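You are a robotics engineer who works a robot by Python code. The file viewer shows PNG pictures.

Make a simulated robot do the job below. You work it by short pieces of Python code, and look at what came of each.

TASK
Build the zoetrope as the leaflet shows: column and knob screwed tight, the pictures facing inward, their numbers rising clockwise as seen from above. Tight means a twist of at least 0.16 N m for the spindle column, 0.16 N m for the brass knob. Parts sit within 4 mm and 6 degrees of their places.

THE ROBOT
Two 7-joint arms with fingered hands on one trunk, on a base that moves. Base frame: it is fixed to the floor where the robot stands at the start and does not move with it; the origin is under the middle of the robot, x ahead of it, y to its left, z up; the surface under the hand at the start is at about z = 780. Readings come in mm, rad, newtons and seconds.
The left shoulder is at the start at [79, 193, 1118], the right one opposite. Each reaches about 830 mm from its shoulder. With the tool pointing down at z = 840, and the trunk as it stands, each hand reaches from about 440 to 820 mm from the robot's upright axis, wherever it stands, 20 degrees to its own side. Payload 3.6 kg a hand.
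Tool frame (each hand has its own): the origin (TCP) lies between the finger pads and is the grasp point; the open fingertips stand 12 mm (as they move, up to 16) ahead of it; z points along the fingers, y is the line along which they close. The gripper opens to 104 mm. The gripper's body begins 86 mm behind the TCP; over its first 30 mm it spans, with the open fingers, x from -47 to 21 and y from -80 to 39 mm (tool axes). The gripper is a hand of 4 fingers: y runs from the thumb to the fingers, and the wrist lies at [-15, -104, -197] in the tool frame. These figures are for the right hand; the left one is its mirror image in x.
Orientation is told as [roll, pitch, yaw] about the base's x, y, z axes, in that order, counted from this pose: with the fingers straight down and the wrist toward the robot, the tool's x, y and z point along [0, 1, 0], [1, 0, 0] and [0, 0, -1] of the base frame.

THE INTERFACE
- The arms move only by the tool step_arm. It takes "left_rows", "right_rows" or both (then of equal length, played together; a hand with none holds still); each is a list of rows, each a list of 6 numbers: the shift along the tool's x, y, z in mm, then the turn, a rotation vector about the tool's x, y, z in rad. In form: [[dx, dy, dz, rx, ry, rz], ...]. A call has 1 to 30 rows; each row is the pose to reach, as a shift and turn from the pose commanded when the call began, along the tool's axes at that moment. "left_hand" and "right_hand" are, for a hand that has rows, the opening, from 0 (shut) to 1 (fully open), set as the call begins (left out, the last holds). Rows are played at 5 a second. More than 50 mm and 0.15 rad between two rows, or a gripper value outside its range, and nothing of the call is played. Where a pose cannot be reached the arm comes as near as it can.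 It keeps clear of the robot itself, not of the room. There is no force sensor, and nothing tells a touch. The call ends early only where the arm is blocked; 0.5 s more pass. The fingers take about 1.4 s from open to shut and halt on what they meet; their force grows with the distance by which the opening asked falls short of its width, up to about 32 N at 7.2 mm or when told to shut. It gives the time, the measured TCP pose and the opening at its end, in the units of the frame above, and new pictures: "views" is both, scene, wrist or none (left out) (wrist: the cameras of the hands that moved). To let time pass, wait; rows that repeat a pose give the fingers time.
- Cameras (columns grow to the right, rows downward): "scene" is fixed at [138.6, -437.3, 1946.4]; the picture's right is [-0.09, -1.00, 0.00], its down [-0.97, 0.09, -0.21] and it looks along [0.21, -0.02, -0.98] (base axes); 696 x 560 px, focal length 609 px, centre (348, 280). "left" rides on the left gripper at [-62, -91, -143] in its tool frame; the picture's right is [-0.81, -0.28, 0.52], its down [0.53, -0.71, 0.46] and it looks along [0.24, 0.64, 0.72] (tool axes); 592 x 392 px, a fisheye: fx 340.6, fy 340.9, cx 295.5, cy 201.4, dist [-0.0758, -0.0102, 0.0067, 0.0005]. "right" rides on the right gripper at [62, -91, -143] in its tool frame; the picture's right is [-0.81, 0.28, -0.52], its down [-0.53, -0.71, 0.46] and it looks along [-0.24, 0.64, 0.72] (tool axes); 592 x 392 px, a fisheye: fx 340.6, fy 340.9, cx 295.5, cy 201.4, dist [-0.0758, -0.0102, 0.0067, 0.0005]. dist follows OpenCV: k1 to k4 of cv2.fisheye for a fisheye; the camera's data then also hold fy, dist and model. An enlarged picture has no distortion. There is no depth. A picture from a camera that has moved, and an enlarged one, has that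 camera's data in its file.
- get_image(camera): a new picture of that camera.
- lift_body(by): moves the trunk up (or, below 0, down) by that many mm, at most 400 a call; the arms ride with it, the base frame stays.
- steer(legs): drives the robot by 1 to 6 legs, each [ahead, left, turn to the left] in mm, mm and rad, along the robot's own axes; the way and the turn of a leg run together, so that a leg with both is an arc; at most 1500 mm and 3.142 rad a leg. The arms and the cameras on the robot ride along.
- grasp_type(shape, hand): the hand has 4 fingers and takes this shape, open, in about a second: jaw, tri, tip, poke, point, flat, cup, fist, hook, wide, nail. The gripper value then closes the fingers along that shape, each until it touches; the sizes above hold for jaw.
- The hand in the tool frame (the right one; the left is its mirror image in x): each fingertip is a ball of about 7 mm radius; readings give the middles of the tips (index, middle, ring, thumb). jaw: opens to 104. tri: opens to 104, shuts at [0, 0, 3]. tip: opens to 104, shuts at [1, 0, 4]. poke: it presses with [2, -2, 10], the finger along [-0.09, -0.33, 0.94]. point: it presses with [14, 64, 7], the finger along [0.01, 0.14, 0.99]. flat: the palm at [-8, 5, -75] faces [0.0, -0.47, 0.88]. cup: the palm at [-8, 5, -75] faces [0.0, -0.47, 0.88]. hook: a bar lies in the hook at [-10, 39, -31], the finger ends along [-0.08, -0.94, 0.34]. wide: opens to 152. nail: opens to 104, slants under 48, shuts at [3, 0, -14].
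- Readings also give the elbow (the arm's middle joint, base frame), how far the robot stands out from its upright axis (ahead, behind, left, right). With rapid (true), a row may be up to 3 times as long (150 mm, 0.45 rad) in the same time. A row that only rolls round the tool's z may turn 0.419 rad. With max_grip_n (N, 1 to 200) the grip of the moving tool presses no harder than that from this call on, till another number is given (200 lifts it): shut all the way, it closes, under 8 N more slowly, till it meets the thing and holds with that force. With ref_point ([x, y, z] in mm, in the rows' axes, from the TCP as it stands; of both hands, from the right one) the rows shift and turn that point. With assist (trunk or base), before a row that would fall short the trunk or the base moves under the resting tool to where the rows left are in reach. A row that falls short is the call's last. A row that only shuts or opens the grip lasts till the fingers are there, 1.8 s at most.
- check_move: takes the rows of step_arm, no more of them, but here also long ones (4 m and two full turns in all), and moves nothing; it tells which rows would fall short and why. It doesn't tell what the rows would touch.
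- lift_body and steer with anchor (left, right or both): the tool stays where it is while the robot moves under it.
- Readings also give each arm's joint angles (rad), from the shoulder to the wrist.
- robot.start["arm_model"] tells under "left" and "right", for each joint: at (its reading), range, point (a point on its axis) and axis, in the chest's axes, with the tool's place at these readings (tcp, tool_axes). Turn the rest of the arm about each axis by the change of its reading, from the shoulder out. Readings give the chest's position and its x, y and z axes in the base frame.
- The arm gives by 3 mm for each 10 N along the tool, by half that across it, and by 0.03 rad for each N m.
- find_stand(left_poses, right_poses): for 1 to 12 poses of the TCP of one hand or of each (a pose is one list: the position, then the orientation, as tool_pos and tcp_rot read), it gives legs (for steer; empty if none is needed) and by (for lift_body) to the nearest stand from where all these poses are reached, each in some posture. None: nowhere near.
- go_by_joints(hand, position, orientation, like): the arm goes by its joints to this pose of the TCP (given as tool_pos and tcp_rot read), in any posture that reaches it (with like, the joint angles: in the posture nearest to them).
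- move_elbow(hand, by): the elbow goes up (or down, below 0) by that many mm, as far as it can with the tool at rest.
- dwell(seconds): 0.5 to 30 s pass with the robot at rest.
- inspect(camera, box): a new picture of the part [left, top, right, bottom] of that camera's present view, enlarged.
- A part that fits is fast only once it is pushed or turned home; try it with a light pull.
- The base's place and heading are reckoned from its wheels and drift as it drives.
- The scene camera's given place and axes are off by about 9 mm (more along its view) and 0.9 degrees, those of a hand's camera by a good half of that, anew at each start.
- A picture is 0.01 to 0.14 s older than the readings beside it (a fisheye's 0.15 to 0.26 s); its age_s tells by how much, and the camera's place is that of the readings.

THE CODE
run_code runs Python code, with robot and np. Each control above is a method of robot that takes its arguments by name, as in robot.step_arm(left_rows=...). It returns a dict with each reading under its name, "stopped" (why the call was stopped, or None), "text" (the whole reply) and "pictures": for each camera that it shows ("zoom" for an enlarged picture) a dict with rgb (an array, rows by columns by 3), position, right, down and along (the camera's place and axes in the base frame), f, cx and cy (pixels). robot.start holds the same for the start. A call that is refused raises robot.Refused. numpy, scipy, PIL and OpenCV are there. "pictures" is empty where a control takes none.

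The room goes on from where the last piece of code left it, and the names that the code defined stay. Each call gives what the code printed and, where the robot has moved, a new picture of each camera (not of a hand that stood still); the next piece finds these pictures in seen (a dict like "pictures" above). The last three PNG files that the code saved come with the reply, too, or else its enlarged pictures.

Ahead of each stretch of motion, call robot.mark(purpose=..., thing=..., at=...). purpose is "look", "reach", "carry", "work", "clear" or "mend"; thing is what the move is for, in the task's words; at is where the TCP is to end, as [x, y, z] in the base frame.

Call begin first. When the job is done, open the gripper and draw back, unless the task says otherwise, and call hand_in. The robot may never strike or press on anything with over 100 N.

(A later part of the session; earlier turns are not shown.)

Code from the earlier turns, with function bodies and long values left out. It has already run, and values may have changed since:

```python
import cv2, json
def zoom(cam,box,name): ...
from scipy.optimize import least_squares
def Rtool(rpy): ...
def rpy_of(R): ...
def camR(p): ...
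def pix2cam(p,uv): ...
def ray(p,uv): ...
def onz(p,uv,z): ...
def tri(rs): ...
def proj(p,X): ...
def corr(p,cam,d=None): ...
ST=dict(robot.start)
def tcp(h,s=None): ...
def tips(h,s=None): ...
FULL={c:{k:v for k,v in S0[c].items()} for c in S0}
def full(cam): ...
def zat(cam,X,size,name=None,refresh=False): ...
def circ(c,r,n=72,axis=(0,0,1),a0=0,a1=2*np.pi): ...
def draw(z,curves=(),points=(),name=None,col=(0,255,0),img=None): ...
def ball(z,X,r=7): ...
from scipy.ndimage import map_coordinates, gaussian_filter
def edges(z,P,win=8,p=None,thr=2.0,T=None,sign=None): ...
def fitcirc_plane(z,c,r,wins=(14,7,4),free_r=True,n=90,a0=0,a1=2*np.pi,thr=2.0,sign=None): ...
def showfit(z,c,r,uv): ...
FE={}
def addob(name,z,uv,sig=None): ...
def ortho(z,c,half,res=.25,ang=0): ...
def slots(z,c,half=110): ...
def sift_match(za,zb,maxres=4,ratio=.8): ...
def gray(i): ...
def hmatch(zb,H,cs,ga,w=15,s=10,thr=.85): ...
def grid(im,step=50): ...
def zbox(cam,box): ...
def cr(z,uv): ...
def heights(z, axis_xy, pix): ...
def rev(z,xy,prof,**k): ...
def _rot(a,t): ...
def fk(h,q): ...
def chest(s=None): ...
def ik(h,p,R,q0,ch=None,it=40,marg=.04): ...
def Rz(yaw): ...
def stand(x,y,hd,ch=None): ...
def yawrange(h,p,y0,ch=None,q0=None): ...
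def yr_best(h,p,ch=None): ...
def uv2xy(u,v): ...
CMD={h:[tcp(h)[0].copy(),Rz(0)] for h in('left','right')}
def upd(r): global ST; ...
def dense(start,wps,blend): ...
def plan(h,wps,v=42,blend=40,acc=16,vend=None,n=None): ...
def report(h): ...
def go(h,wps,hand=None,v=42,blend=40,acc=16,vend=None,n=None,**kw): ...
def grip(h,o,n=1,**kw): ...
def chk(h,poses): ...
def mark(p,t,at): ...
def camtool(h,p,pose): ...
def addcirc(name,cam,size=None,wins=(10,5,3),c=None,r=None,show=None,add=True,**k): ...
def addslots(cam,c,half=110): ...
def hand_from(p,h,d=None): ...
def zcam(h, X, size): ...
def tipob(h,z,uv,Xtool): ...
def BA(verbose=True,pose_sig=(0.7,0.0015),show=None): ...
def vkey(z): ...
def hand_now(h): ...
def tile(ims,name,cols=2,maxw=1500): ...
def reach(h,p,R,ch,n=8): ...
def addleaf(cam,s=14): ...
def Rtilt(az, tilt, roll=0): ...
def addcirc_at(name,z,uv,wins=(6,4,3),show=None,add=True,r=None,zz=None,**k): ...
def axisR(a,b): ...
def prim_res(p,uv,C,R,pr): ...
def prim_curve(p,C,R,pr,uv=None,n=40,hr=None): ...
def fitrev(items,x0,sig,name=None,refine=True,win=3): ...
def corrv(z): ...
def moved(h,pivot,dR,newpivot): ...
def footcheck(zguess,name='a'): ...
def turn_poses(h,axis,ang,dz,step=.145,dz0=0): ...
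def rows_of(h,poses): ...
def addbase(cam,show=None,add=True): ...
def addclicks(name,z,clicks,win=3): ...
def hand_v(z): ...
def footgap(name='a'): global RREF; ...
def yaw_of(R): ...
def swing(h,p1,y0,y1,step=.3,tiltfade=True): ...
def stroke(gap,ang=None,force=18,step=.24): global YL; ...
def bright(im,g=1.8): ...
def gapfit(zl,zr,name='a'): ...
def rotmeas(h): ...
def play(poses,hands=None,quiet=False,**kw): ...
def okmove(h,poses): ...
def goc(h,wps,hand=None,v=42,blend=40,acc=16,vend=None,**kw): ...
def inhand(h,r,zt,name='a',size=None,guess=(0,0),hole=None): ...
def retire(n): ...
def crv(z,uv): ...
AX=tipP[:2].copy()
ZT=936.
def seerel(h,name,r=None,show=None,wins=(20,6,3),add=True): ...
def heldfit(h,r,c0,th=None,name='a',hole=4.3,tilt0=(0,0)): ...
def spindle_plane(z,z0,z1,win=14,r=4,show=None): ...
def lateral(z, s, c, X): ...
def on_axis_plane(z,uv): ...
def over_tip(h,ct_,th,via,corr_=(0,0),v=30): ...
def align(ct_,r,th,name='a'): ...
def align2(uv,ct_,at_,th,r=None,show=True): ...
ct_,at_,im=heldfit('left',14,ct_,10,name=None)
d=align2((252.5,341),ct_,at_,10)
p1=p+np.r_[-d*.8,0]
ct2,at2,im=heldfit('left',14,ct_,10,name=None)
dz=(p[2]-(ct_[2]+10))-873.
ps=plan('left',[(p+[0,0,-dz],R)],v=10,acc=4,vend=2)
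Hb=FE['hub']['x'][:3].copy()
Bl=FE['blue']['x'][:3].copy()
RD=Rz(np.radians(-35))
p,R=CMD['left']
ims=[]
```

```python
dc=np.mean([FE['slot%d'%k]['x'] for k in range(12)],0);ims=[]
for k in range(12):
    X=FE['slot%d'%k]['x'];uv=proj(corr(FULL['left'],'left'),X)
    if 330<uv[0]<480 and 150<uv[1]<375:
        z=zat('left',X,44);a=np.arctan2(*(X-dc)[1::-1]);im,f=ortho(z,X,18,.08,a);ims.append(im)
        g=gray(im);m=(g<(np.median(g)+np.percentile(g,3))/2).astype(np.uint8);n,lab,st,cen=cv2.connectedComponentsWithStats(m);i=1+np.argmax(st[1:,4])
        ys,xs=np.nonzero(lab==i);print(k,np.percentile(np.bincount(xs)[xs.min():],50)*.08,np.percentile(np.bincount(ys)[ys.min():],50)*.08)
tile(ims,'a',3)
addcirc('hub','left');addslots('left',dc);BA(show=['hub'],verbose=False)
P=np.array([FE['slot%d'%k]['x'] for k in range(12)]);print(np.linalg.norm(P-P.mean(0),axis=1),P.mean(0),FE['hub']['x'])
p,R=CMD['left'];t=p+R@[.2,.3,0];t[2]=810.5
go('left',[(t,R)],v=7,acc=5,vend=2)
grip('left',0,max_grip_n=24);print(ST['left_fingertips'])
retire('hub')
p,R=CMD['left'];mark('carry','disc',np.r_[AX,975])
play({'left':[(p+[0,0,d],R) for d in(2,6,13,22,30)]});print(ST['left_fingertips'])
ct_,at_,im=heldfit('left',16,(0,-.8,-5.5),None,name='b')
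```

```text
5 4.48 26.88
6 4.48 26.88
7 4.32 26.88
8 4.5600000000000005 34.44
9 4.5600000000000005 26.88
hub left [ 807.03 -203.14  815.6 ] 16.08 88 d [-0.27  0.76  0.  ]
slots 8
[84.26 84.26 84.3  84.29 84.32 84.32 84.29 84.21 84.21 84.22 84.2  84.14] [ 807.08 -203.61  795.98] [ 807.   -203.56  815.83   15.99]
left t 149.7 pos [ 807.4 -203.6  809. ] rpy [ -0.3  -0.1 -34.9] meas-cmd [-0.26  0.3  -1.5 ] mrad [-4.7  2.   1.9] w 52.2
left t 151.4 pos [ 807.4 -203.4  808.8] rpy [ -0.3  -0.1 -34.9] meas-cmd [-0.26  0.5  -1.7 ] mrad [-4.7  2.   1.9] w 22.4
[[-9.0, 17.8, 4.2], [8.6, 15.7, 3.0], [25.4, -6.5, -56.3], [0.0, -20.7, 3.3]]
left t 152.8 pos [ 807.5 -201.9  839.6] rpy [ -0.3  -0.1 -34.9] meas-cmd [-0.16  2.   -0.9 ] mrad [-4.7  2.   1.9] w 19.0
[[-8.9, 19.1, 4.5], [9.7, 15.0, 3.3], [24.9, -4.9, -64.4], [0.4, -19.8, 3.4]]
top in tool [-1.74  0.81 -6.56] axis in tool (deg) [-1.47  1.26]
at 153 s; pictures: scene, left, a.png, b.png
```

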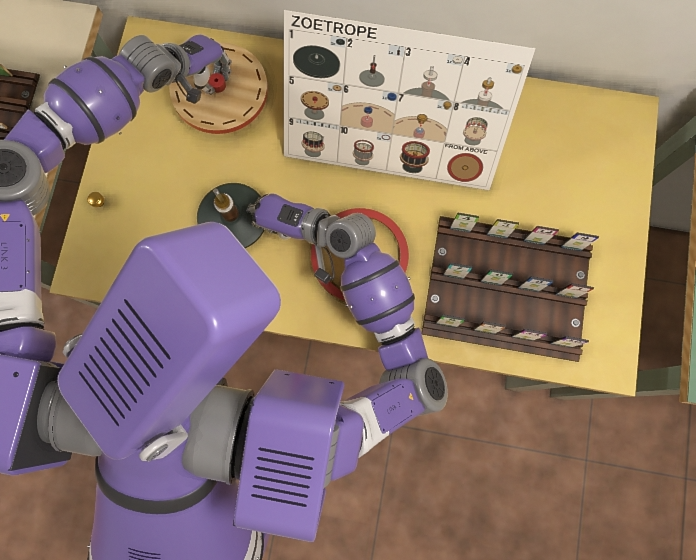

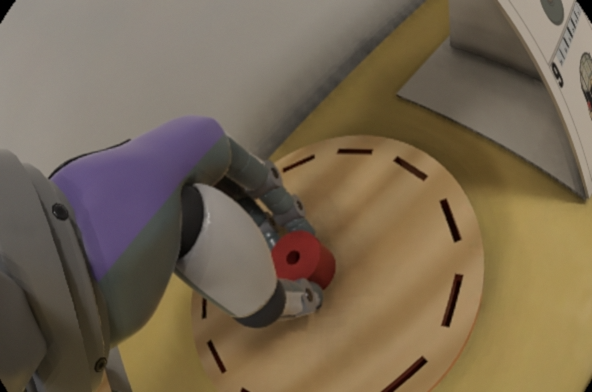

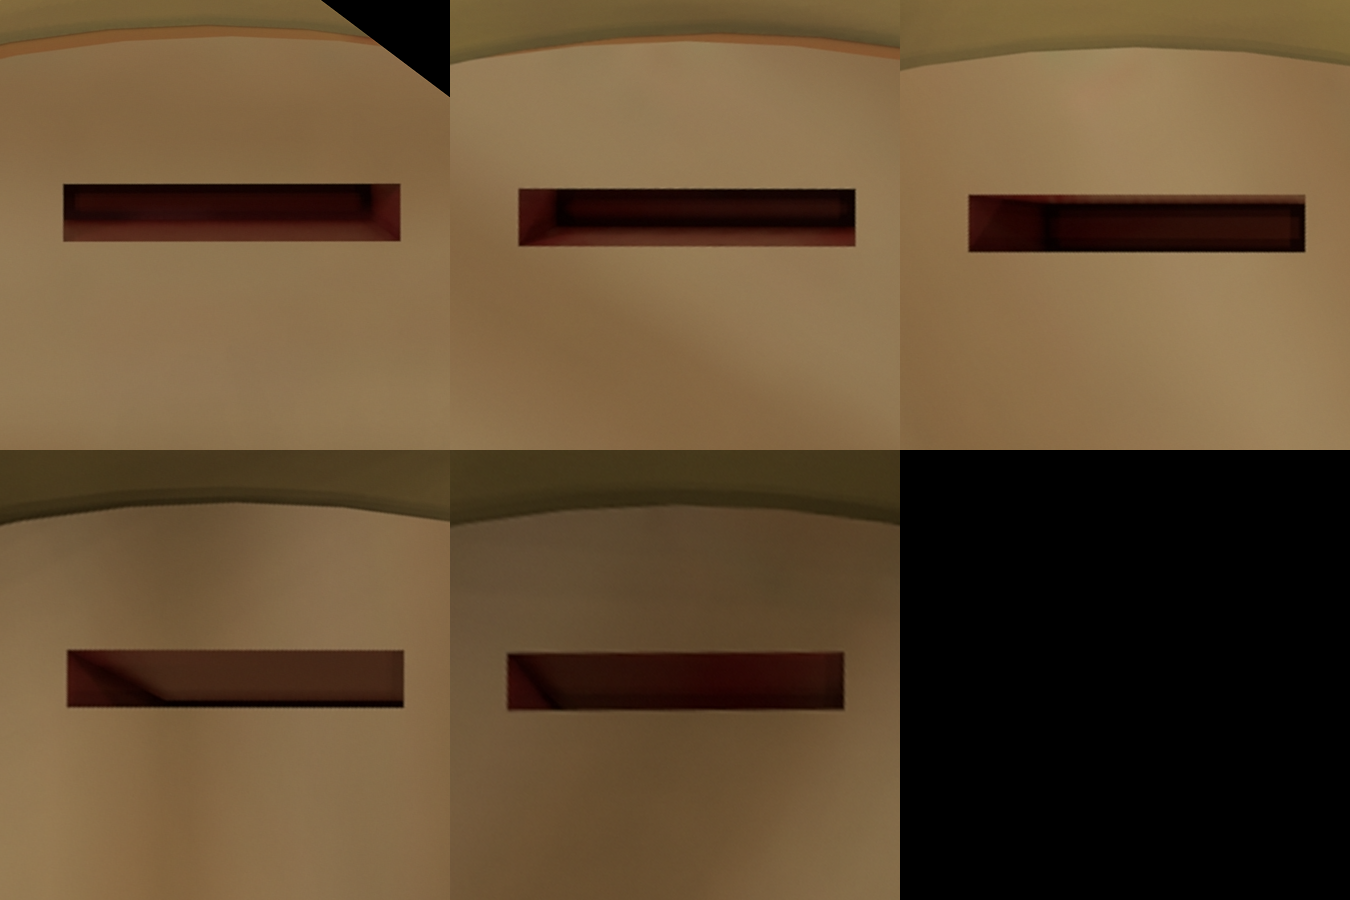

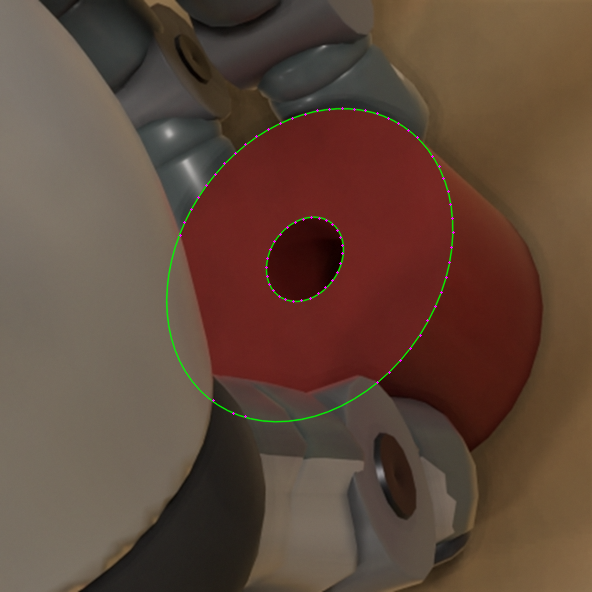

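```python
RS=84.25;SLW,SLT=26.9,4.55
def edges_n(z,P,Nn,p,win,pol,thr=2.,ch=None):
    """edge search from 3D points P along the 3D outward normals Nn; pol=+1: brighter outside, -1 darker, 0 any"""
    if '_g' not in z: z['_g']=gaussian_filter(z['rgb'].astype(float),(1,1,0))
    im=z['_g'];H,W=im.shape[:2];Tn=Nn[1];Nn=Nn[0]
    c=(P-p['position'])@camR(p);uv=np.atleast_2d(proj(p,P));t=np.atleast_2d(proj(p,P+Tn*.1))-uv;t/=np.linalg.norm(t,axis=1)[:,None]
    n=np.c_[-t[:,1],t[:,0]];n*=np.sign(np.sum(n*(np.atleast_2d(proj(p,P+Nn*.1))-uv),1))[:,None]
    ok=(c[:,2]>10)&(uv[:,0]>win+3)&(uv[:,0]<W-win-4)&(uv[:,1]>win+3)&(uv[:,1]<H-win-4)
    s=np.arange(-win,win+.01,.5);q=uv[:,None]+s[None,:,None]*n[:,None];pr=0
    for k in(-1.5,0,1.5):
        qq=q+k*t[:,None];pr=pr+np.stack([map_coordinates(im[:,:,c_],[qq[...,1],qq[...,0]],order=1) for c_ in range(3)],-1)/3
    gg=np.gradient(pr,axis=1)*2
    g=np.linalg.norm(gg,axis=2) if pol==0 else np.maximum(pol*gg@(np.ones(3)/3**.5 if ch is None else np.array(ch)),0)
    j=np.argmax(g[:,1:-1],1)+1;i=np.arange(len(P));a,b,c_=g[i,j-1],g[i,j],g[i,j+1]
    ok&=(b>thr)&(b>=a)&(b>=c_);dj=.5*(a-c_)/(a-2*b+c_-1e-9)
    return uv+(s[j]+dj*.5)[:,None]*n,n,ok,np.where(ok,b,0)
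def slotmodel(skip=()):
    P=[];N=[];T=[];K=[]
    for k in range(12):
        if k in skip: continue
        a=np.radians(30*k);e=np.array([np.cos(a),np.sin(a),0]);t=np.array([-np.sin(a),np.cos(a),0])
        for sg in(1,-1):
            for u in np.linspace(-11,11,7): P.append(e*(RS+sg*SLT/2)+t*u);N.append(e*sg);T.append(t);K.append(k)
            for u in(-.9,0,.9): P.append(e*(RS+u)+t*sg*SLW/2);N.append(t*sg);T.append(e);K.append(k)
    return np.array(P),np.array(N),np.array(T),np.array(K)
def discR(x): return axisR(x[3],x[4])@_rot((0,0,1),x[5])
def discfit(zs_,x0,skip=(),tilt_sig=.1,search=True,name='a',wins=(6,4,2.5,2.5),pos_sig=10,pf=None):
    pf=pf or (lambda z:corr(z,z['cam']))
    P,N,T,K=slotmodel(skip);x0=np.array(x0,float);x=x0.copy();PP=[pf(z) for z in zs_]
    if search:
        best=None;a=np.radians(30*np.unique(K));e=np.c_[np.cos(a),np.sin(a),0*a];t=np.c_[-np.sin(a),np.cos(a),0*a]
        Q=np.concatenate([e*RS+t*u for u in(-12,-6,0,6,12)]);Q2=np.concatenate([e*RS+t*u for u in(-16,16)]+[e*(RS+w)+t*u for w in(-5,5) for u in(-8,8)])
        gs=[gaussian_filter(z['rgb'][...,1].astype(float),1.5) for z in zs_]
        for ph in np.radians(np.arange(-15,15,1.) if search is True else search):
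            for dx in(-2,0,2):
                for dy in(-2,0,2):
                    y=x0+[dx,dy,0,0,0,ph];R=discR(y);s=0
                    for g,p in zip(gs,PP):
                        f=lambda Q:np.nanmean(map_coordinates(g,proj(p,y[:3]+Q@R.T).T[::-1],order=1,cval=np.nan))
                        s+=np.nan_to_num(f(Q2)-f(Q))
                    if best is None or s>best[0]: best=(s,y)
        x=best[1]
    for w in wins:
        R=discR(x);E=[edges_n(z,x[:3]+P@R.T,(N@R.T,T@R.T),p,w*max(1,p['f']/np.linalg.norm(x[:3]-p['position'])/2.6) if w>3 else w,1,thr=4) for z,p in zip(zs_,PP)]
        def f(x):
            X=x[:3]+P@discR(x).T
            return np.concatenate([np.sum((proj(p,X)-e)*n,1)[ok] for (e,n,ok,_),p in zip(E,PP)]+[(x[3:5]-x0[3:5])/tilt_sig,(x[:3]-x0[:3])/pos_sig])
        s=least_squares(f,x,loss='cauchy',f_scale=.6,x_scale=[1,1,1,.01,.01,.01]);x=s.x
    r=s.fun[:-5];ninl=int((np.abs(r)<1).sum());ims=[]
    for z,p,(e,n,ok,_) in zip(zs_,PP,E):
        im=np.ascontiguousarray(z['rgb'].copy());R=discR(x)
        for k in range(12):
            a=np.radians(30*k);e_=np.array([np.cos(a),np.sin(a),0]);t=np.array([-np.sin(a),np.cos(a),0])
            Q=x[:3]+np.array([e_*(RS+i*SLT/2)+t*j*SLW/2 for i,j in((1,1),(1,-1),(-1,-1),(-1,1))])@R.T
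            if (((Q-p['position'])@camR(p))[:,2]>10).all(): cv2.polylines(im,[np.int32(np.round(proj(p,Q)*16))],True,(0,255,0),1,cv2.LINE_AA,4)
        ims.append(im)
    if name: tile(ims,name)
    print('disc',x[:3],'tilt',np.degrees(x[3:5]),'phi',round(np.degrees(x[5]),2),'inliers',ninl,'of',len(r));return x,ims
def heldisc(name='a',guess=None):
    p=full('left');hp,hR=hand_from(p,'left');C=hp+hR@(guess if guess is not None else np.array([-1.3,.4,13.5]))
    x,ims=discfit([zat('left',C,300)],np.r_[C,0,0,0],name=name);a=discR(x)[:,2]
    print('centre in tool',hR.T@(x[:3]-hp),'axis in tool',np.degrees((hR.T@a)[:2]));return x,hR.T@(x[:3]-hp),hR.T@a
xd,cd,ad=heldisc()
```

```text
disc [ 808.16 -203.88  826.68] tilt [1.78 0.33] phi 13.09 inliers 195 of 198
centre in tool [-1.13  0.48 13.36] axis in tool [-1.63  1.36]
at 153 s; pictures: a.png
```

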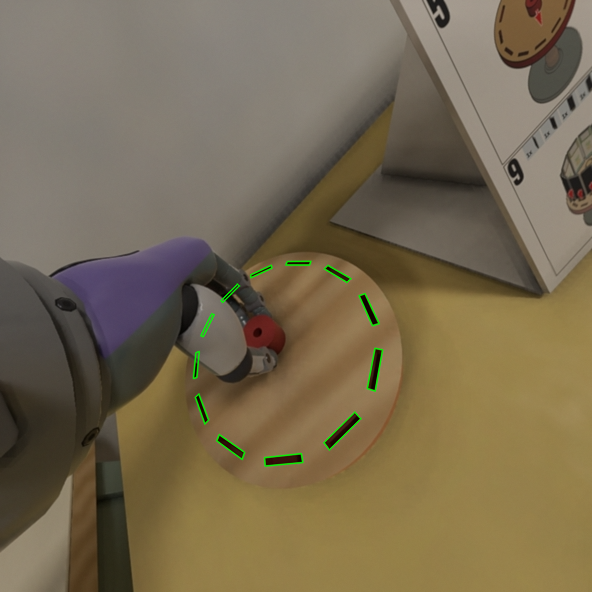

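```python
def align_R(a,b=(0,0,1)):
    a=np.array(a,float)/np.linalg.norm(a);v=np.cross(a,b);s=np.linalg.norm(v)
    return np.eye(3) if s<1e-9 else _rot(v/s,np.arcsin(s))
p,R=CMD['left'];R1=Rz(np.radians(-55));R1=align_R(R1@ad)@R1
bot_t=cd-ad*16;t=np.r_[AX+[-.5,-.5],ZT+6.5]-R1@bot_t
mark('carry','disc',t)
goc('left',[(np.r_[p[:2]+[-45,18],t[2]+22],R),(t+[0,0,24],R1),(t,R1)],v=28,acc=8,blend=[60,16],vend=2.5);print(ST['left_fingertips'])
xd,cd,ad=heldisc(name=None,guess=cd)
full('right');zR=zat('right',np.r_[AX,ZT+3],56);tile([zR['rgb'],zat('right',np.r_[AX,ZT+3],230)['rgb']],'a')
```

```text
left t 156.7 pos [ 542.3 -211.5  971.1] rpy [ -1.8  -1.5 -55.2] meas-cmd [ 1.11  2.16 -0.71] mrad [-4.7  1.  -3.5] w 18.5
[[-9.1, 18.3, 3.8], [9.2, 15.0, 2.8], [24.2, -3.8, -65.7], [-1.2, -19.0, 3.0]]
disc [ 540.26 -215.18  957.21] tilt [-0.43  0.54] phi -7.75 inliers 192 of 195
centre in tool [-2.81  0.15 13.5 ] axis in tool [-1.16  1.39]
at 157 s; pictures: scene, left, a.png
```

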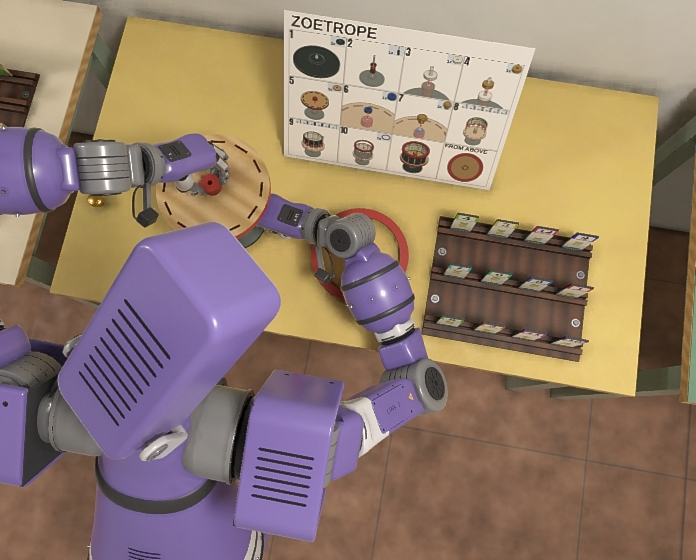

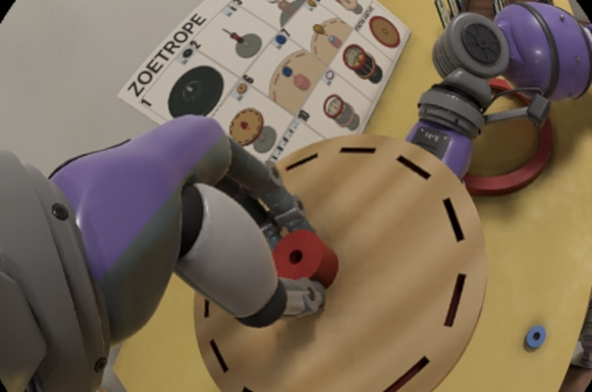

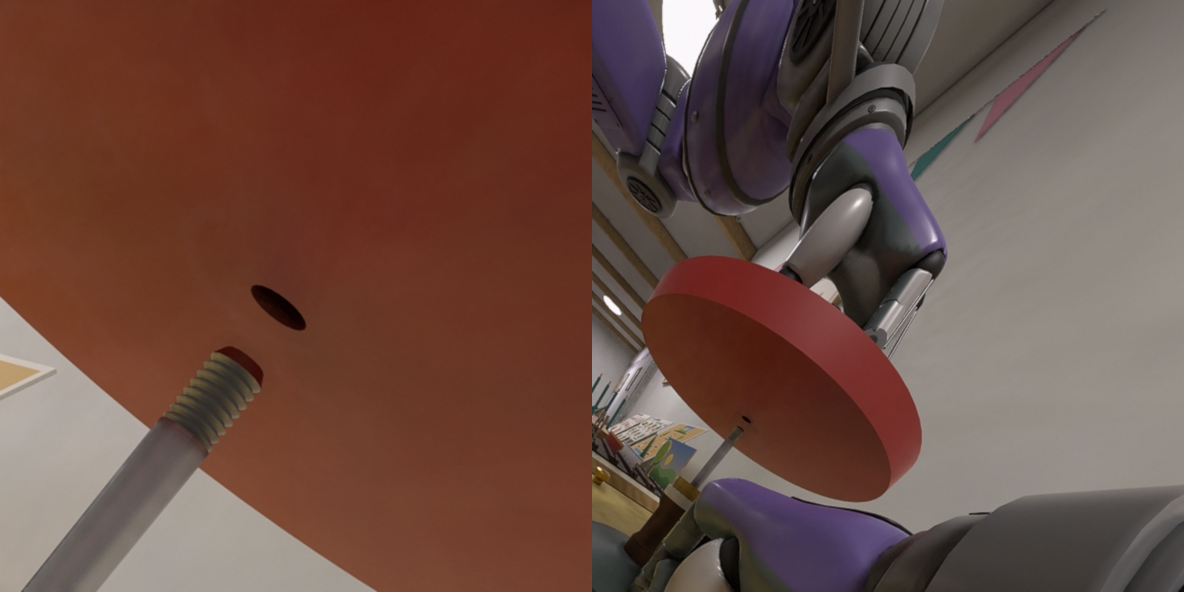

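```python
def disc_off(uv):
    addleaf('left');addcirc('blue','left',wins=(14,6,3));BA(verbose=False)
    z=zat('left',np.r_[AX,955],300);x,_=discfit([z],np.r_[xd[:3],xd[3:6]],search=False,name=None,pf=corrv);b=x[:3]-discR(x)[:,2]*16
    zR=zat('right',np.r_[AX,ZT+3],56);sR,cR_=spindle_plane(zR,900,923)
    X=on_axis_plane(zR,uv);cc,rr,e=fitcirc_plane(zR,X,4.3,wins=(3,3),free_r=False,thr=1.);X=on_axis_plane(zR,proj(corr(zR,'right'),cc));eR=lateral(zR,sR,cR_,X)
    draw(zR,[np.array([np.r_[cR_,900],np.r_[cR_,950]]),circ(cc,4.3)],name='a')
    u=np.array([sR[1],-sR[0]])
    print('left says',b,'miss',b[:2]-AX,'lateral',sR@(b[:2]-AX),'depth',u@(b[:2]-AX),'| right lateral',eR,'z',X[2],'spindle seen at',cR_);return sR*eR+u*(u@(b[:2]-AX)),x
d,x=disc_off((278,307.5));print(d)
full('scene');zt1=zat('scene',np.r_[AX,975],60,'b')
```

```text
leaflet left 20
blue left [ 380.72 -207.93  788.52] 10.96 88 d [ 0.91 -0.11  0.  ]
disc [ 539.57 -214.8   958.69] tilt [-0.52  0.5 ] phi -7.78 inliers 191 of 195
right edges [-0.04  0.04]
left says [ 539.43 -214.95  942.69] miss [-1.48 -0.27] lateral 0.9021149765329868 depth -1.2005144137249475 | right lateral 0.859366936212087 z 943.6811749407673 spindle seen at [ 540.96 -214.73]
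[-1.45 -0.29]
at 157 s; pictures: a.png, b.png
```

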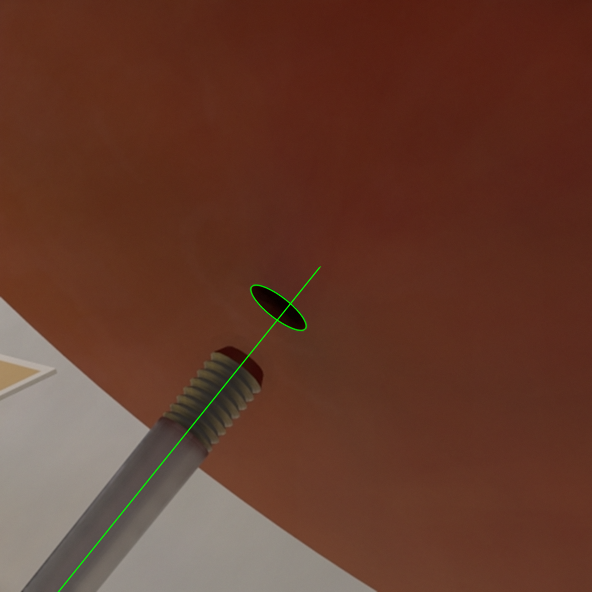

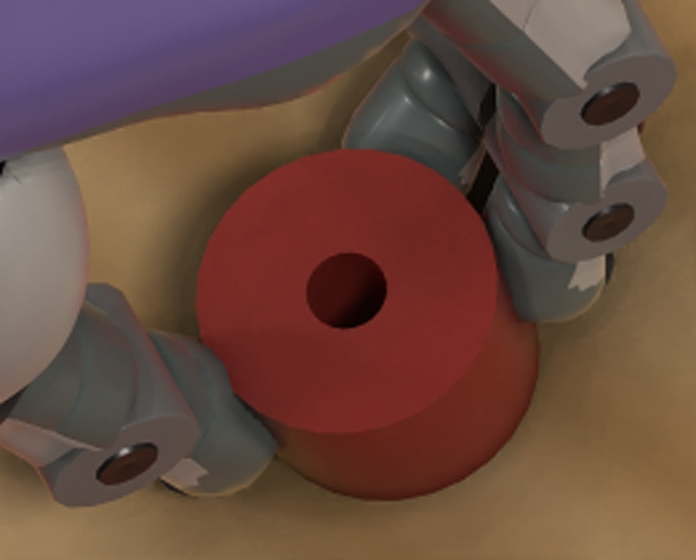

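```python
b=x[:3]-discR(x)[:,2]*16
tl=moved('left',b,axisR(-x[3],-x[4]),b+np.r_[-d*1.05,0])
play({'left':[(tl[0]+[0,0,-k],tl[1]) for k in(1.5,3.5,5.5,7.5,10,13.5,17,20)]});print(ST['left_fingertips'])
xd,cd,ad=heldisc(name=None,guess=cd)
full('right');tile([zat('right',np.r_[AX,ZT-10],70)['rgb']],'a')
```

```text
left t 158.6 pos [ 541.7 -213.6  963.9] rpy [ -0.7  -1.8 -55.1] meas-cmd [-0.75  0.02 12.05] mrad [-7.1 -8.7 -2. ] w 19.4
Traceback (most recent call last):
  File "code82", line 4, in <module>
    play({'left':[(tl[0]+[0,0,-k],tl[1]) for k in(1.5,3.5,5.5,7.5,10,13.5,17,20)]});print(ST['left_fingertips'])
    ~~~~^^^^^^^^^^^^^^^^^^^^^^^^^^^^^^^^^^^^^^^^^^^^^^^^^^^^^^^^^^^^^^^^^^^^^^^^^^^
  File "code53", line 17, in play
    raise Exception('stopped or off the path')
Exception: stopped or off the path
at 159 s; pictures: scene, left
```

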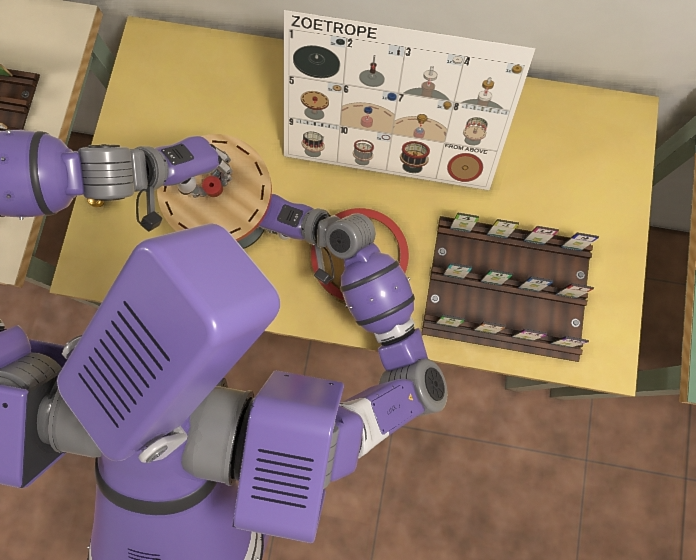

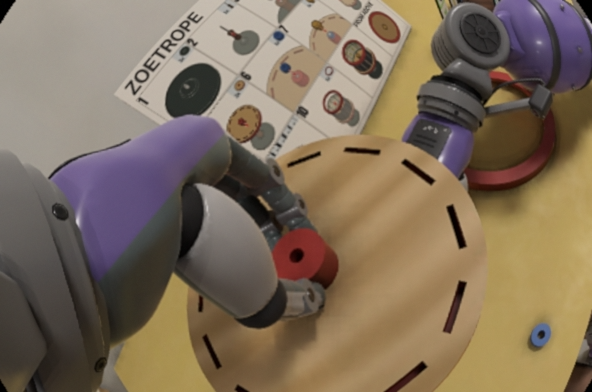

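```python
print(ST['left_fingertips']);xd,cd,ad=heldisc(name=None,guess=cd)
full('right');zR=zat('right',np.r_[AX,ZT+3],56);zR2=zat('right',np.r_[AX,ZT],22);tile([bright(zR['rgb'],1.4),bright(zR2['rgb'],1.4)],'a')
addleaf('left');addcirc('blue','left',wins=(14,6,3));BA(verbose=False)
z=zat('left',np.r_[AX,955],300);x,_=discfit([z],xd,search=False,name=None,pf=corrv);b=x[:3]-discR(x)[:,2]*16;print(b,AX)
```

```text
[[-9.2, 17.3, 3.7], [7.5, 14.1, 2.9], [24.2, -3.8, -65.7], [-1.0, -19.8, 2.4]]
disc [ 539.12 -214.71  952.47] tilt [ 0.7  -3.56] phi -9.45 inliers 193 of 196
centre in tool [-3.22 -0.48 11.42] axis in tool [-4.22  0.44]
leaflet left 20
blue left [ 379.73 -207.7   788.58] 11.01 88 d [-0.18  0.22  0.  ]
disc [ 539.14 -215.11  952.2 ] tilt [ 0.73 -3.58] phi -9.49 inliers 193 of 194
[ 540.14 -214.9   936.23] [ 540.91 -214.68]
at 159 s; pictures: a.png
```

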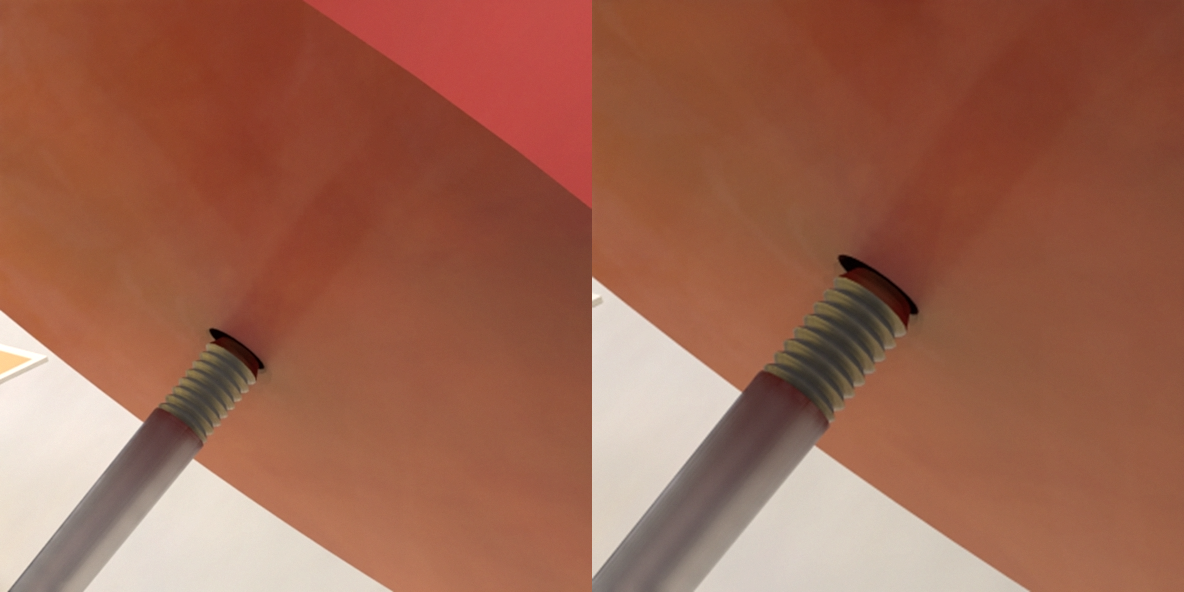

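```python
mark('mend','disc',np.r_[AX,966])
p,R=CMD['left']
play({'left':[(p+[0,0,k],R) for k in(6,12,15)]});print(ST['left_fingertips'])
xd,cd,ad=heldisc(name=None,guess=cd)
full('right');zR=zat('right',np.r_[AX,ZT+3],56)
addleaf('left');addcirc('blue','left',wins=(14,6,3));BA(verbose=False)
z=zat('left',np.r_[AX,955],300);x,_=discfit([z],xd,search=False,name=None,pf=corrv);b=x[:3]-discR(x)[:,2]*16;print(b,AX)
sR,cR_=spindle_plane(zR,900,923);draw(zR,[np.array([np.r_[cR_,900],np.r_[cR_,950]])],name='a')
```

```text
left t 159.6 pos [ 542.2 -212.8  967.4] rpy [ -1.   -1.4 -55.1] meas-cmd [-0.25  0.82  0.55] mrad [-3.6 -1.4 -2.1] w 18.6
[[-8.6, 18.6, 4.6], [7.7, 14.8, 2.7], [24.2, -3.8, -65.7], [-0.2, -18.9, 2.8]]
disc [ 540.09 -215.18  954.57] tilt [ 1.44 -1.9 ] phi -10.56 inliers 192 of 193
centre in tool [-3.14  0.36 12.41] axis in tool [-3.48  1.49]
leaflet left 20
blue left [ 380.75 -208.48  788.55] 11.02 87 d [ 0.86 -0.65  0.  ]
disc [ 539.34 -214.99  953.71] tilt [ 1.52 -1.83] phi -10.61 inliers 193 of 194
[ 539.85 -214.57  937.73] [ 540.91 -214.68]
right edges [-0.04  0.04]
at 160 s; pictures: scene, left, a.png
```

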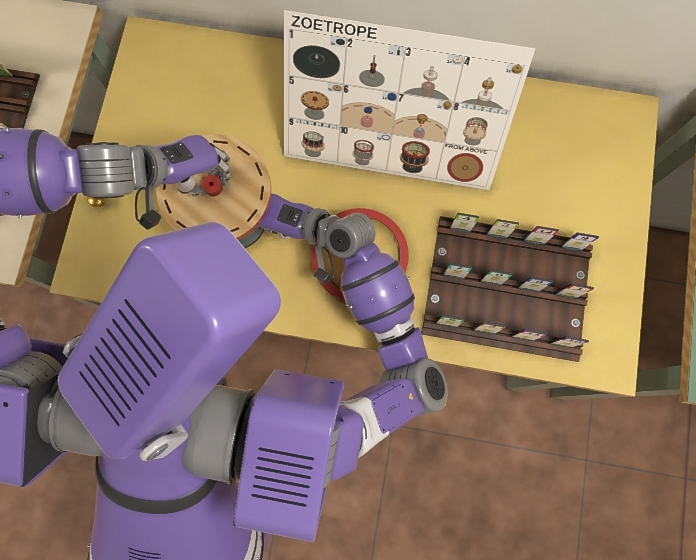

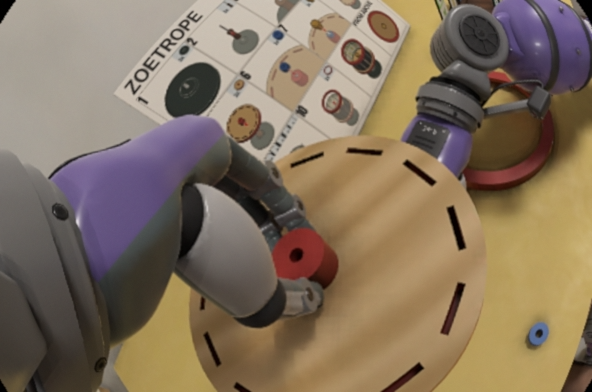

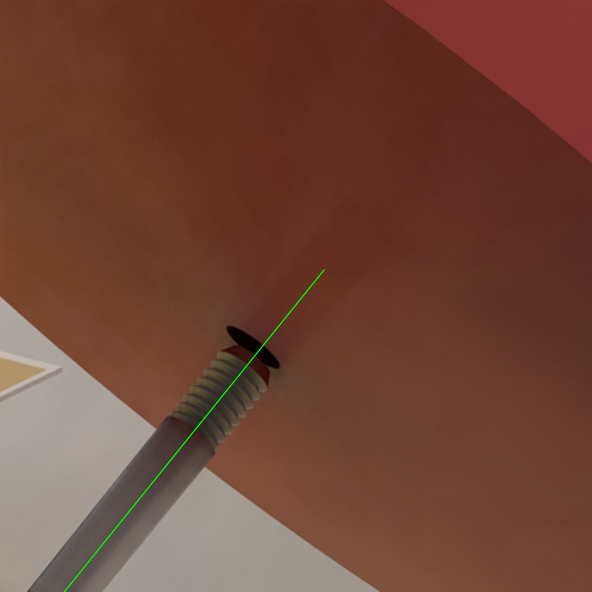

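```python
tl=moved('left',b,axisR(-x[3],-x[4]),np.r_[AX+[.1,-.05],b[2]-.5])
play({'left':[tl,tl]})
def disc_state():
    global xd,cd,ad
    xd,cd,ad=heldisc(name=None,guess=cd)
    full('right');zR=zat('right',np.r_[AX,ZT+3],40)
    addleaf('left');addcirc('blue','left',wins=(14,6,3));BA(verbose=False)
    z=zat('left',np.r_[AX,955],300);x,_=discfit([z],xd,search=False,name=None,pf=corrv);b=x[:3]-discR(x)[:,2]*16;print(b,b[:2]-AX)
    sR,cR_=spindle_plane(zR,910,923);draw(zR,[np.array([np.r_[cR_,900],np.r_[cR_,950]])],name='a');return x,b
x,b=disc_state()
```

```text
left t 160.3 pos [ 546.  -211.4  966.5] rpy [ -3.6  -1.5 -55.1] meas-cmd [1.48 1.63 0.29] mrad [-4.5  2.3 -2.2] w 18.6
disc [ 543.03 -215.64  953.93] tilt [-0.07 -0.02] phi -10.63 inliers 193 of 194
centre in tool [-3.13  0.31 12.45] axis in tool [-3.66  1.54]
leaflet left 20
blue left [ 379.17 -210.17  788.6 ] 11.03 88 d [-0.76 -2.31  0.  ]
disc [ 543.11 -214.66  954.31] tilt [ 0.24 -0.27] phi -10.77 inliers 192 of 192
[ 543.18 -214.6   938.31] [2.27 0.08]
right edges [-0.03  0.03]
at 160 s; pictures: scene, left, a.png
```

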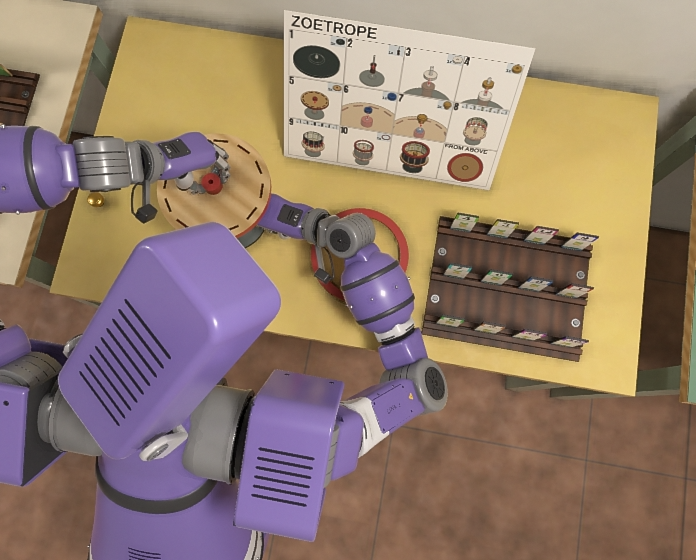

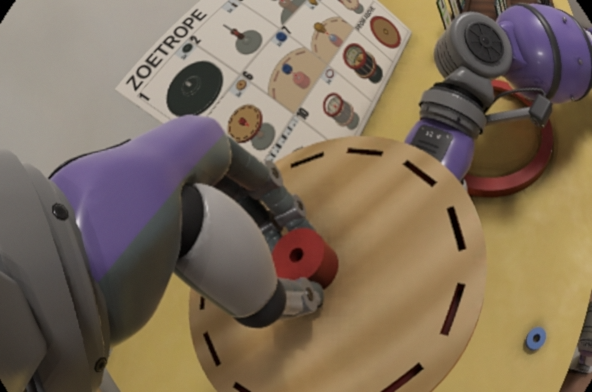

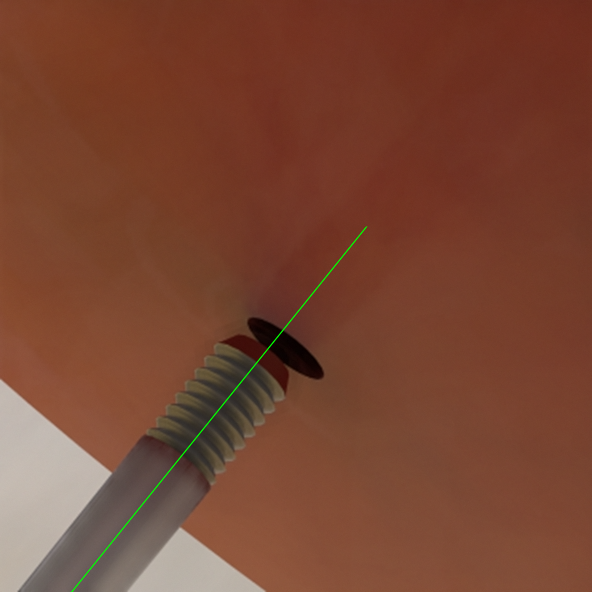

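```python
play({'left':[tuple(CMD['left'])]*4})
x,b=disc_state()
```

```text
left t 161.2 pos [ 545.7 -213.1  967.4] rpy [ -3.6  -1.5 -55.1] meas-cmd [ 1.18 -0.07  1.19] mrad [-4.5  2.3 -2.2] w 18.5
disc [ 542.89 -214.21  953.8 ] tilt [ 0.11 -0.29] phi -11.0 inliers 193 of 193
centre in tool [-2.75  0.18 12.45] axis in tool [-3.86  1.53]
leaflet left 20
blue left [ 380.59 -207.32  788.66] 10.99 89 d [0.67 0.59 0.  ]
disc [ 542.42 -214.7   953.8 ] tilt [ 0.07 -0.3 ] phi -11.02 inliers 193 of 193
[ 542.5  -214.68  937.8 ] [ 1.59 -0.  ]
right edges [-0.03  0.03]
at 161 s; pictures: scene, a.png
```

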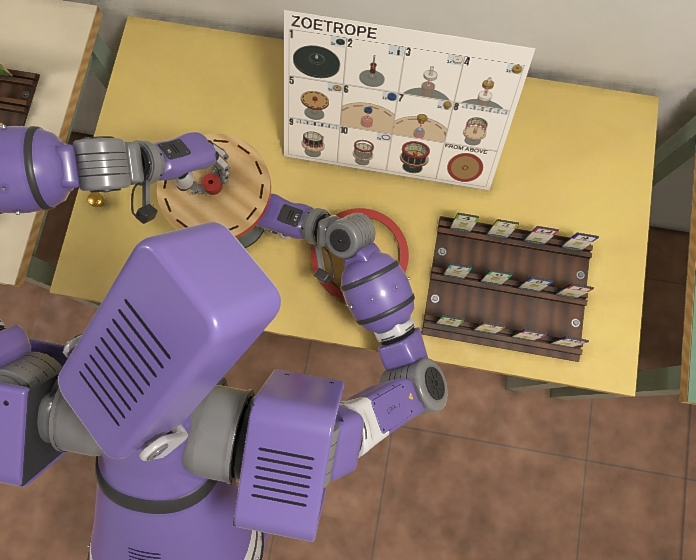

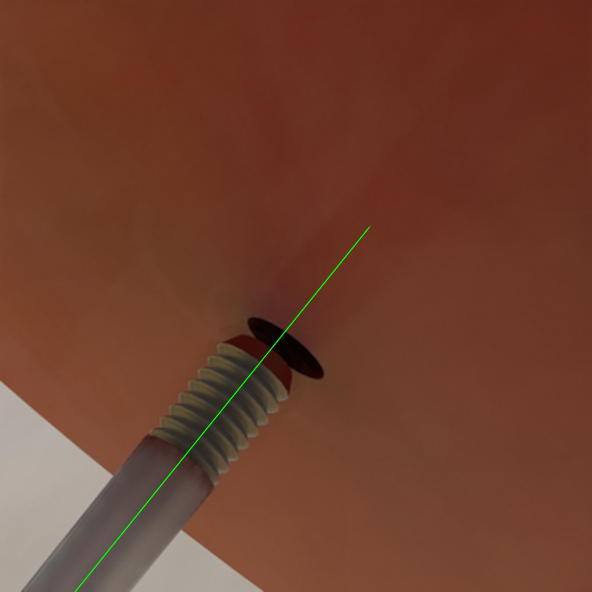

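```python
p,R=CMD['left'];p1=p+[-1.5,0,0]
play({'left':[(p1+[0,0,-k],R) for k in(.3,1.2,2.2,3.4)]})
x,b=disc_state()
```

```text
left t 162.3 pos [ 542.3 -212.9  964.5] rpy [ -3.6  -1.7 -55.1] meas-cmd [-0.72  0.13  1.69] mrad [-6.1  1.2 -2.2] w 19.0
disc [ 541.21 -214.83  951.5 ] tilt [ 0.16 -0.22] phi -10.45 inliers 194 of 195
centre in tool [-2.98  0.12 12.27] axis in tool [-3.9   1.72]
leaflet left 20
blue left [ 380.69 -207.75  788.63] 10.98 89 d [0.71 0.13 0.  ]
disc [ 540.73 -214.92  952.13] tilt [ 0.2  -0.27] phi -10.43 inliers 195 of 196
[ 540.81 -214.86  936.13] [-0.1  -0.18]
right edges [-0.03  0.03]
at 162 s; pictures: scene, a.png
```

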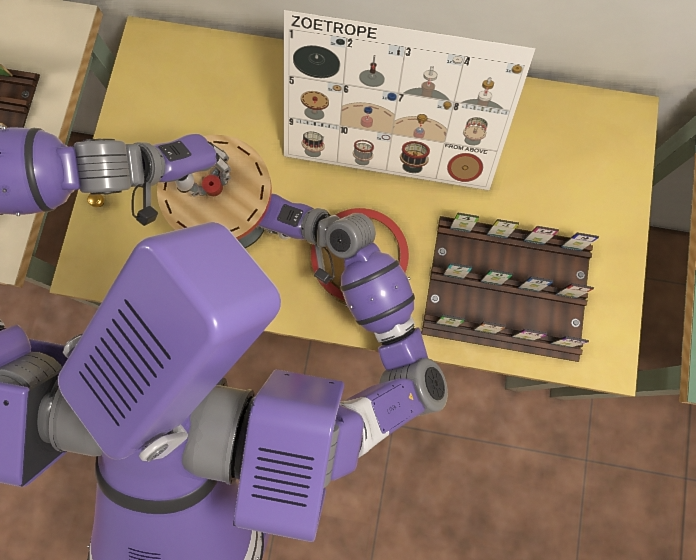

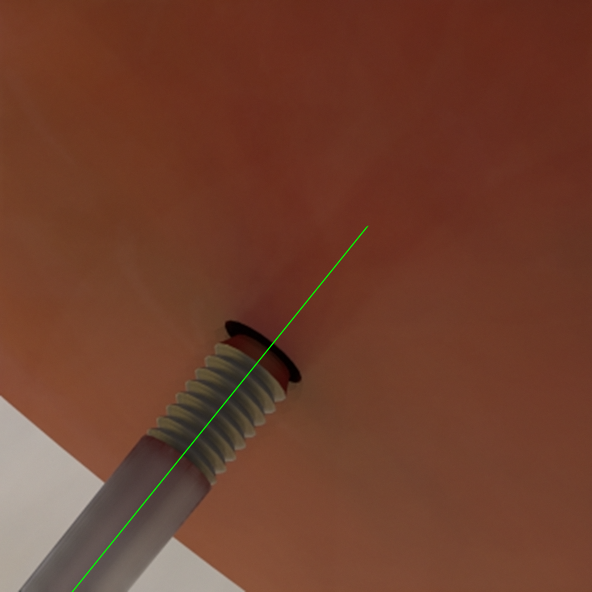

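```python
full('scene');zh=zat('scene',np.r_[AX,972],50);ims=[]
for r_ in(16,4.3):
    c,rr,e=fitcirc_plane(zh,np.r_[AX,972.1],r_,wins=(14,6,3));print(c,rr,len(e),c[:2]-discR(x)[:2,2]*36)
ims.append(showfit(zh,c,rr,e))
c1,rr,e=fitcirc_plane(zt1,onz(corr(zt1,'scene'),(356,277),936),3,wins=(3,2),thr=1);print('tip',c1,rr,len(e));ims.append(showfit(zt1,c1,rr,e))
c2,rr,e=fitcirc_plane(zt1,np.r_[c1[:2],864],17,wins=(8,4,2),thr=1);print('col top',c2,rr,len(e))
zR=zat('right',np.r_[AX,ZT],14);ims.append(bright(zR['rgb'],1.6));tile(ims,'a')
```

```text
[ 539.74 -215.17  972.1 ] 16.036203221182003 86 [ 539.9  -215.04]
[ 539.73 -215.17  972.1 ] 4.283267698263083 90 [ 539.9  -215.04]
tip [ 557.75 -205.77  936.  ] 2.986538142154632 19
col top [ 559.16 -205.85  864.  ] 16.589500323605304 4
at 162 s; pictures: a.png
```

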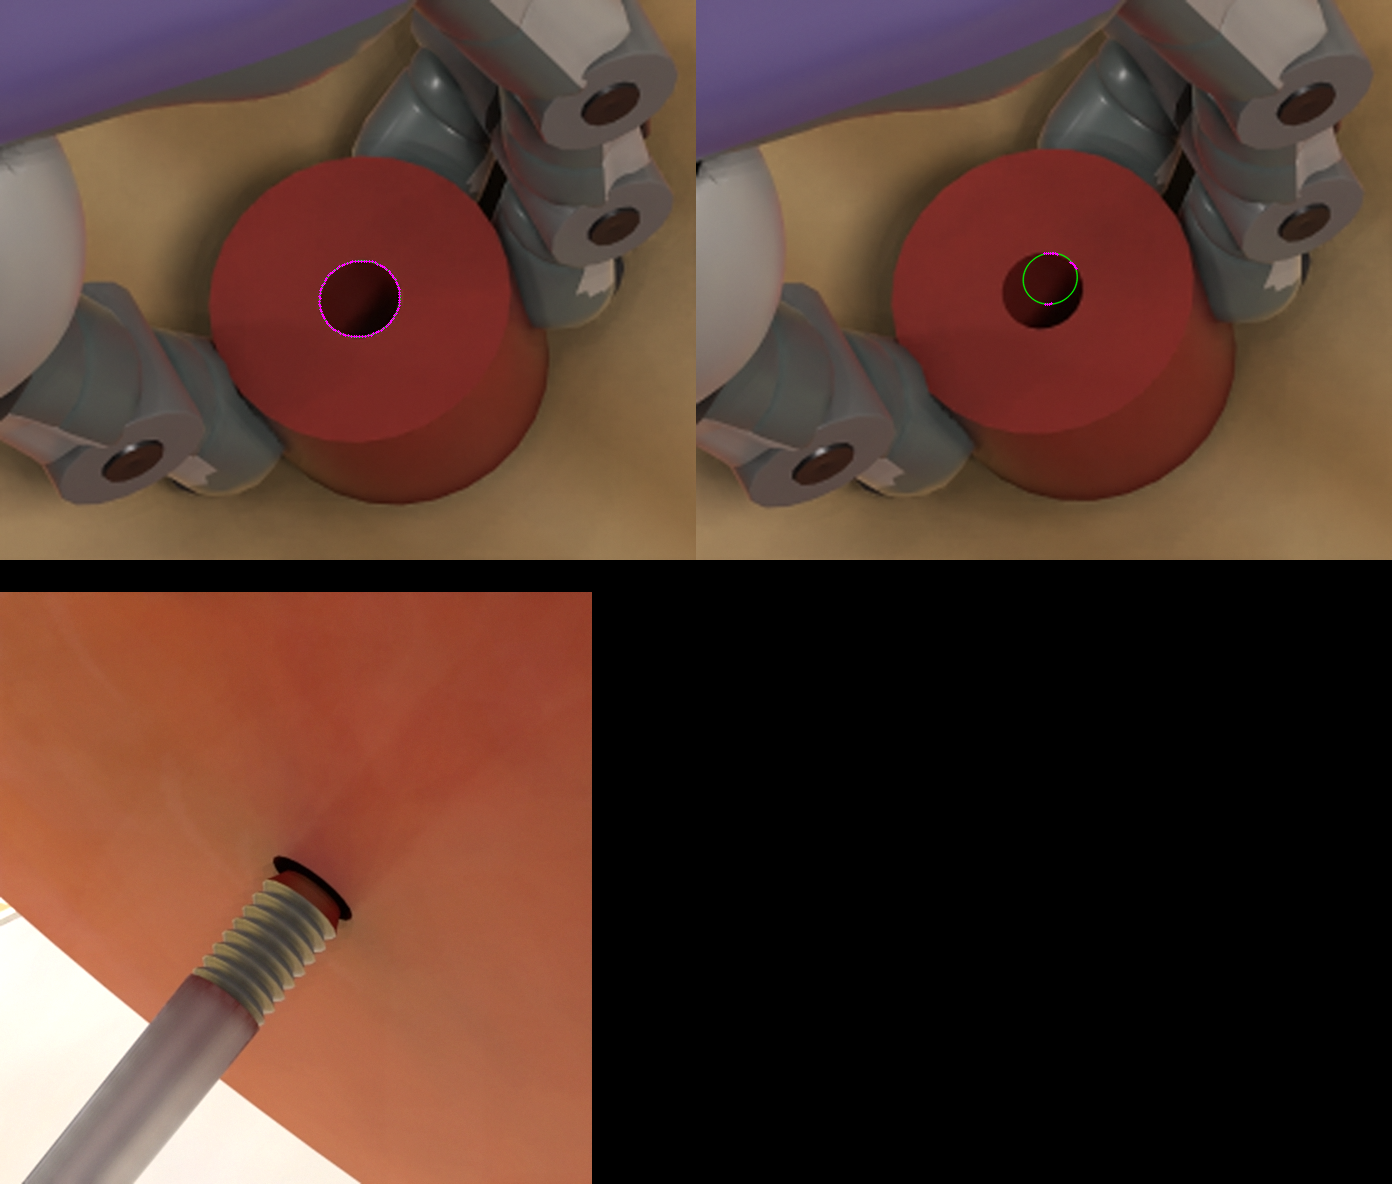

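```python
p,R=CMD['left'];p1=p+[1.0,.8,0]
play({'left':[(p+[0,0,2.0],R),(p1+[0,0,2.2],R),(p1+[0,0,1.2],R),(p1+[0,0,0],R),(p1+[0,0,-1.2],R)]})
x,b=disc_state()
full('scene');zh=zat('scene',np.r_[AX,b[2]+36],50);c,rr,e=fitcirc_plane(zh,np.r_[AX,b[2]+36],4.3,wins=(14,6,3));print('scene',c[:2]-discR(x)[:2,2]*36-[541.12,-214.3])
```

```text
left t 163.9 pos [ 543.6 -211.3  961.9] rpy [ -3.6  -1.5 -55.1] meas-cmd [-0.42  0.93  0.29] mrad [-4.5  2.3 -2.2] w 19.0
disc [ 541.53 -215.89  949.55] tilt [-0.01 -0.45] phi -10.46 inliers 194 of 194
centre in tool [-3.07  0.16 12.4 ] axis in tool [-3.98  1.48]
leaflet left 20
blue left [ 379.69 -209.69  788.61] 10.99 88 d [-0.34 -1.81  0.  ]
disc [ 541.87 -214.28  949.13] tilt [ 0.1  -0.41] phi -10.37 inliers 193 of 195
[ 541.98 -214.26  933.13] [1.07 0.42]
right edges [-0.03  0.03]
scene [ 0.57 -0.12]
at 164 s; pictures: scene, a.png
```

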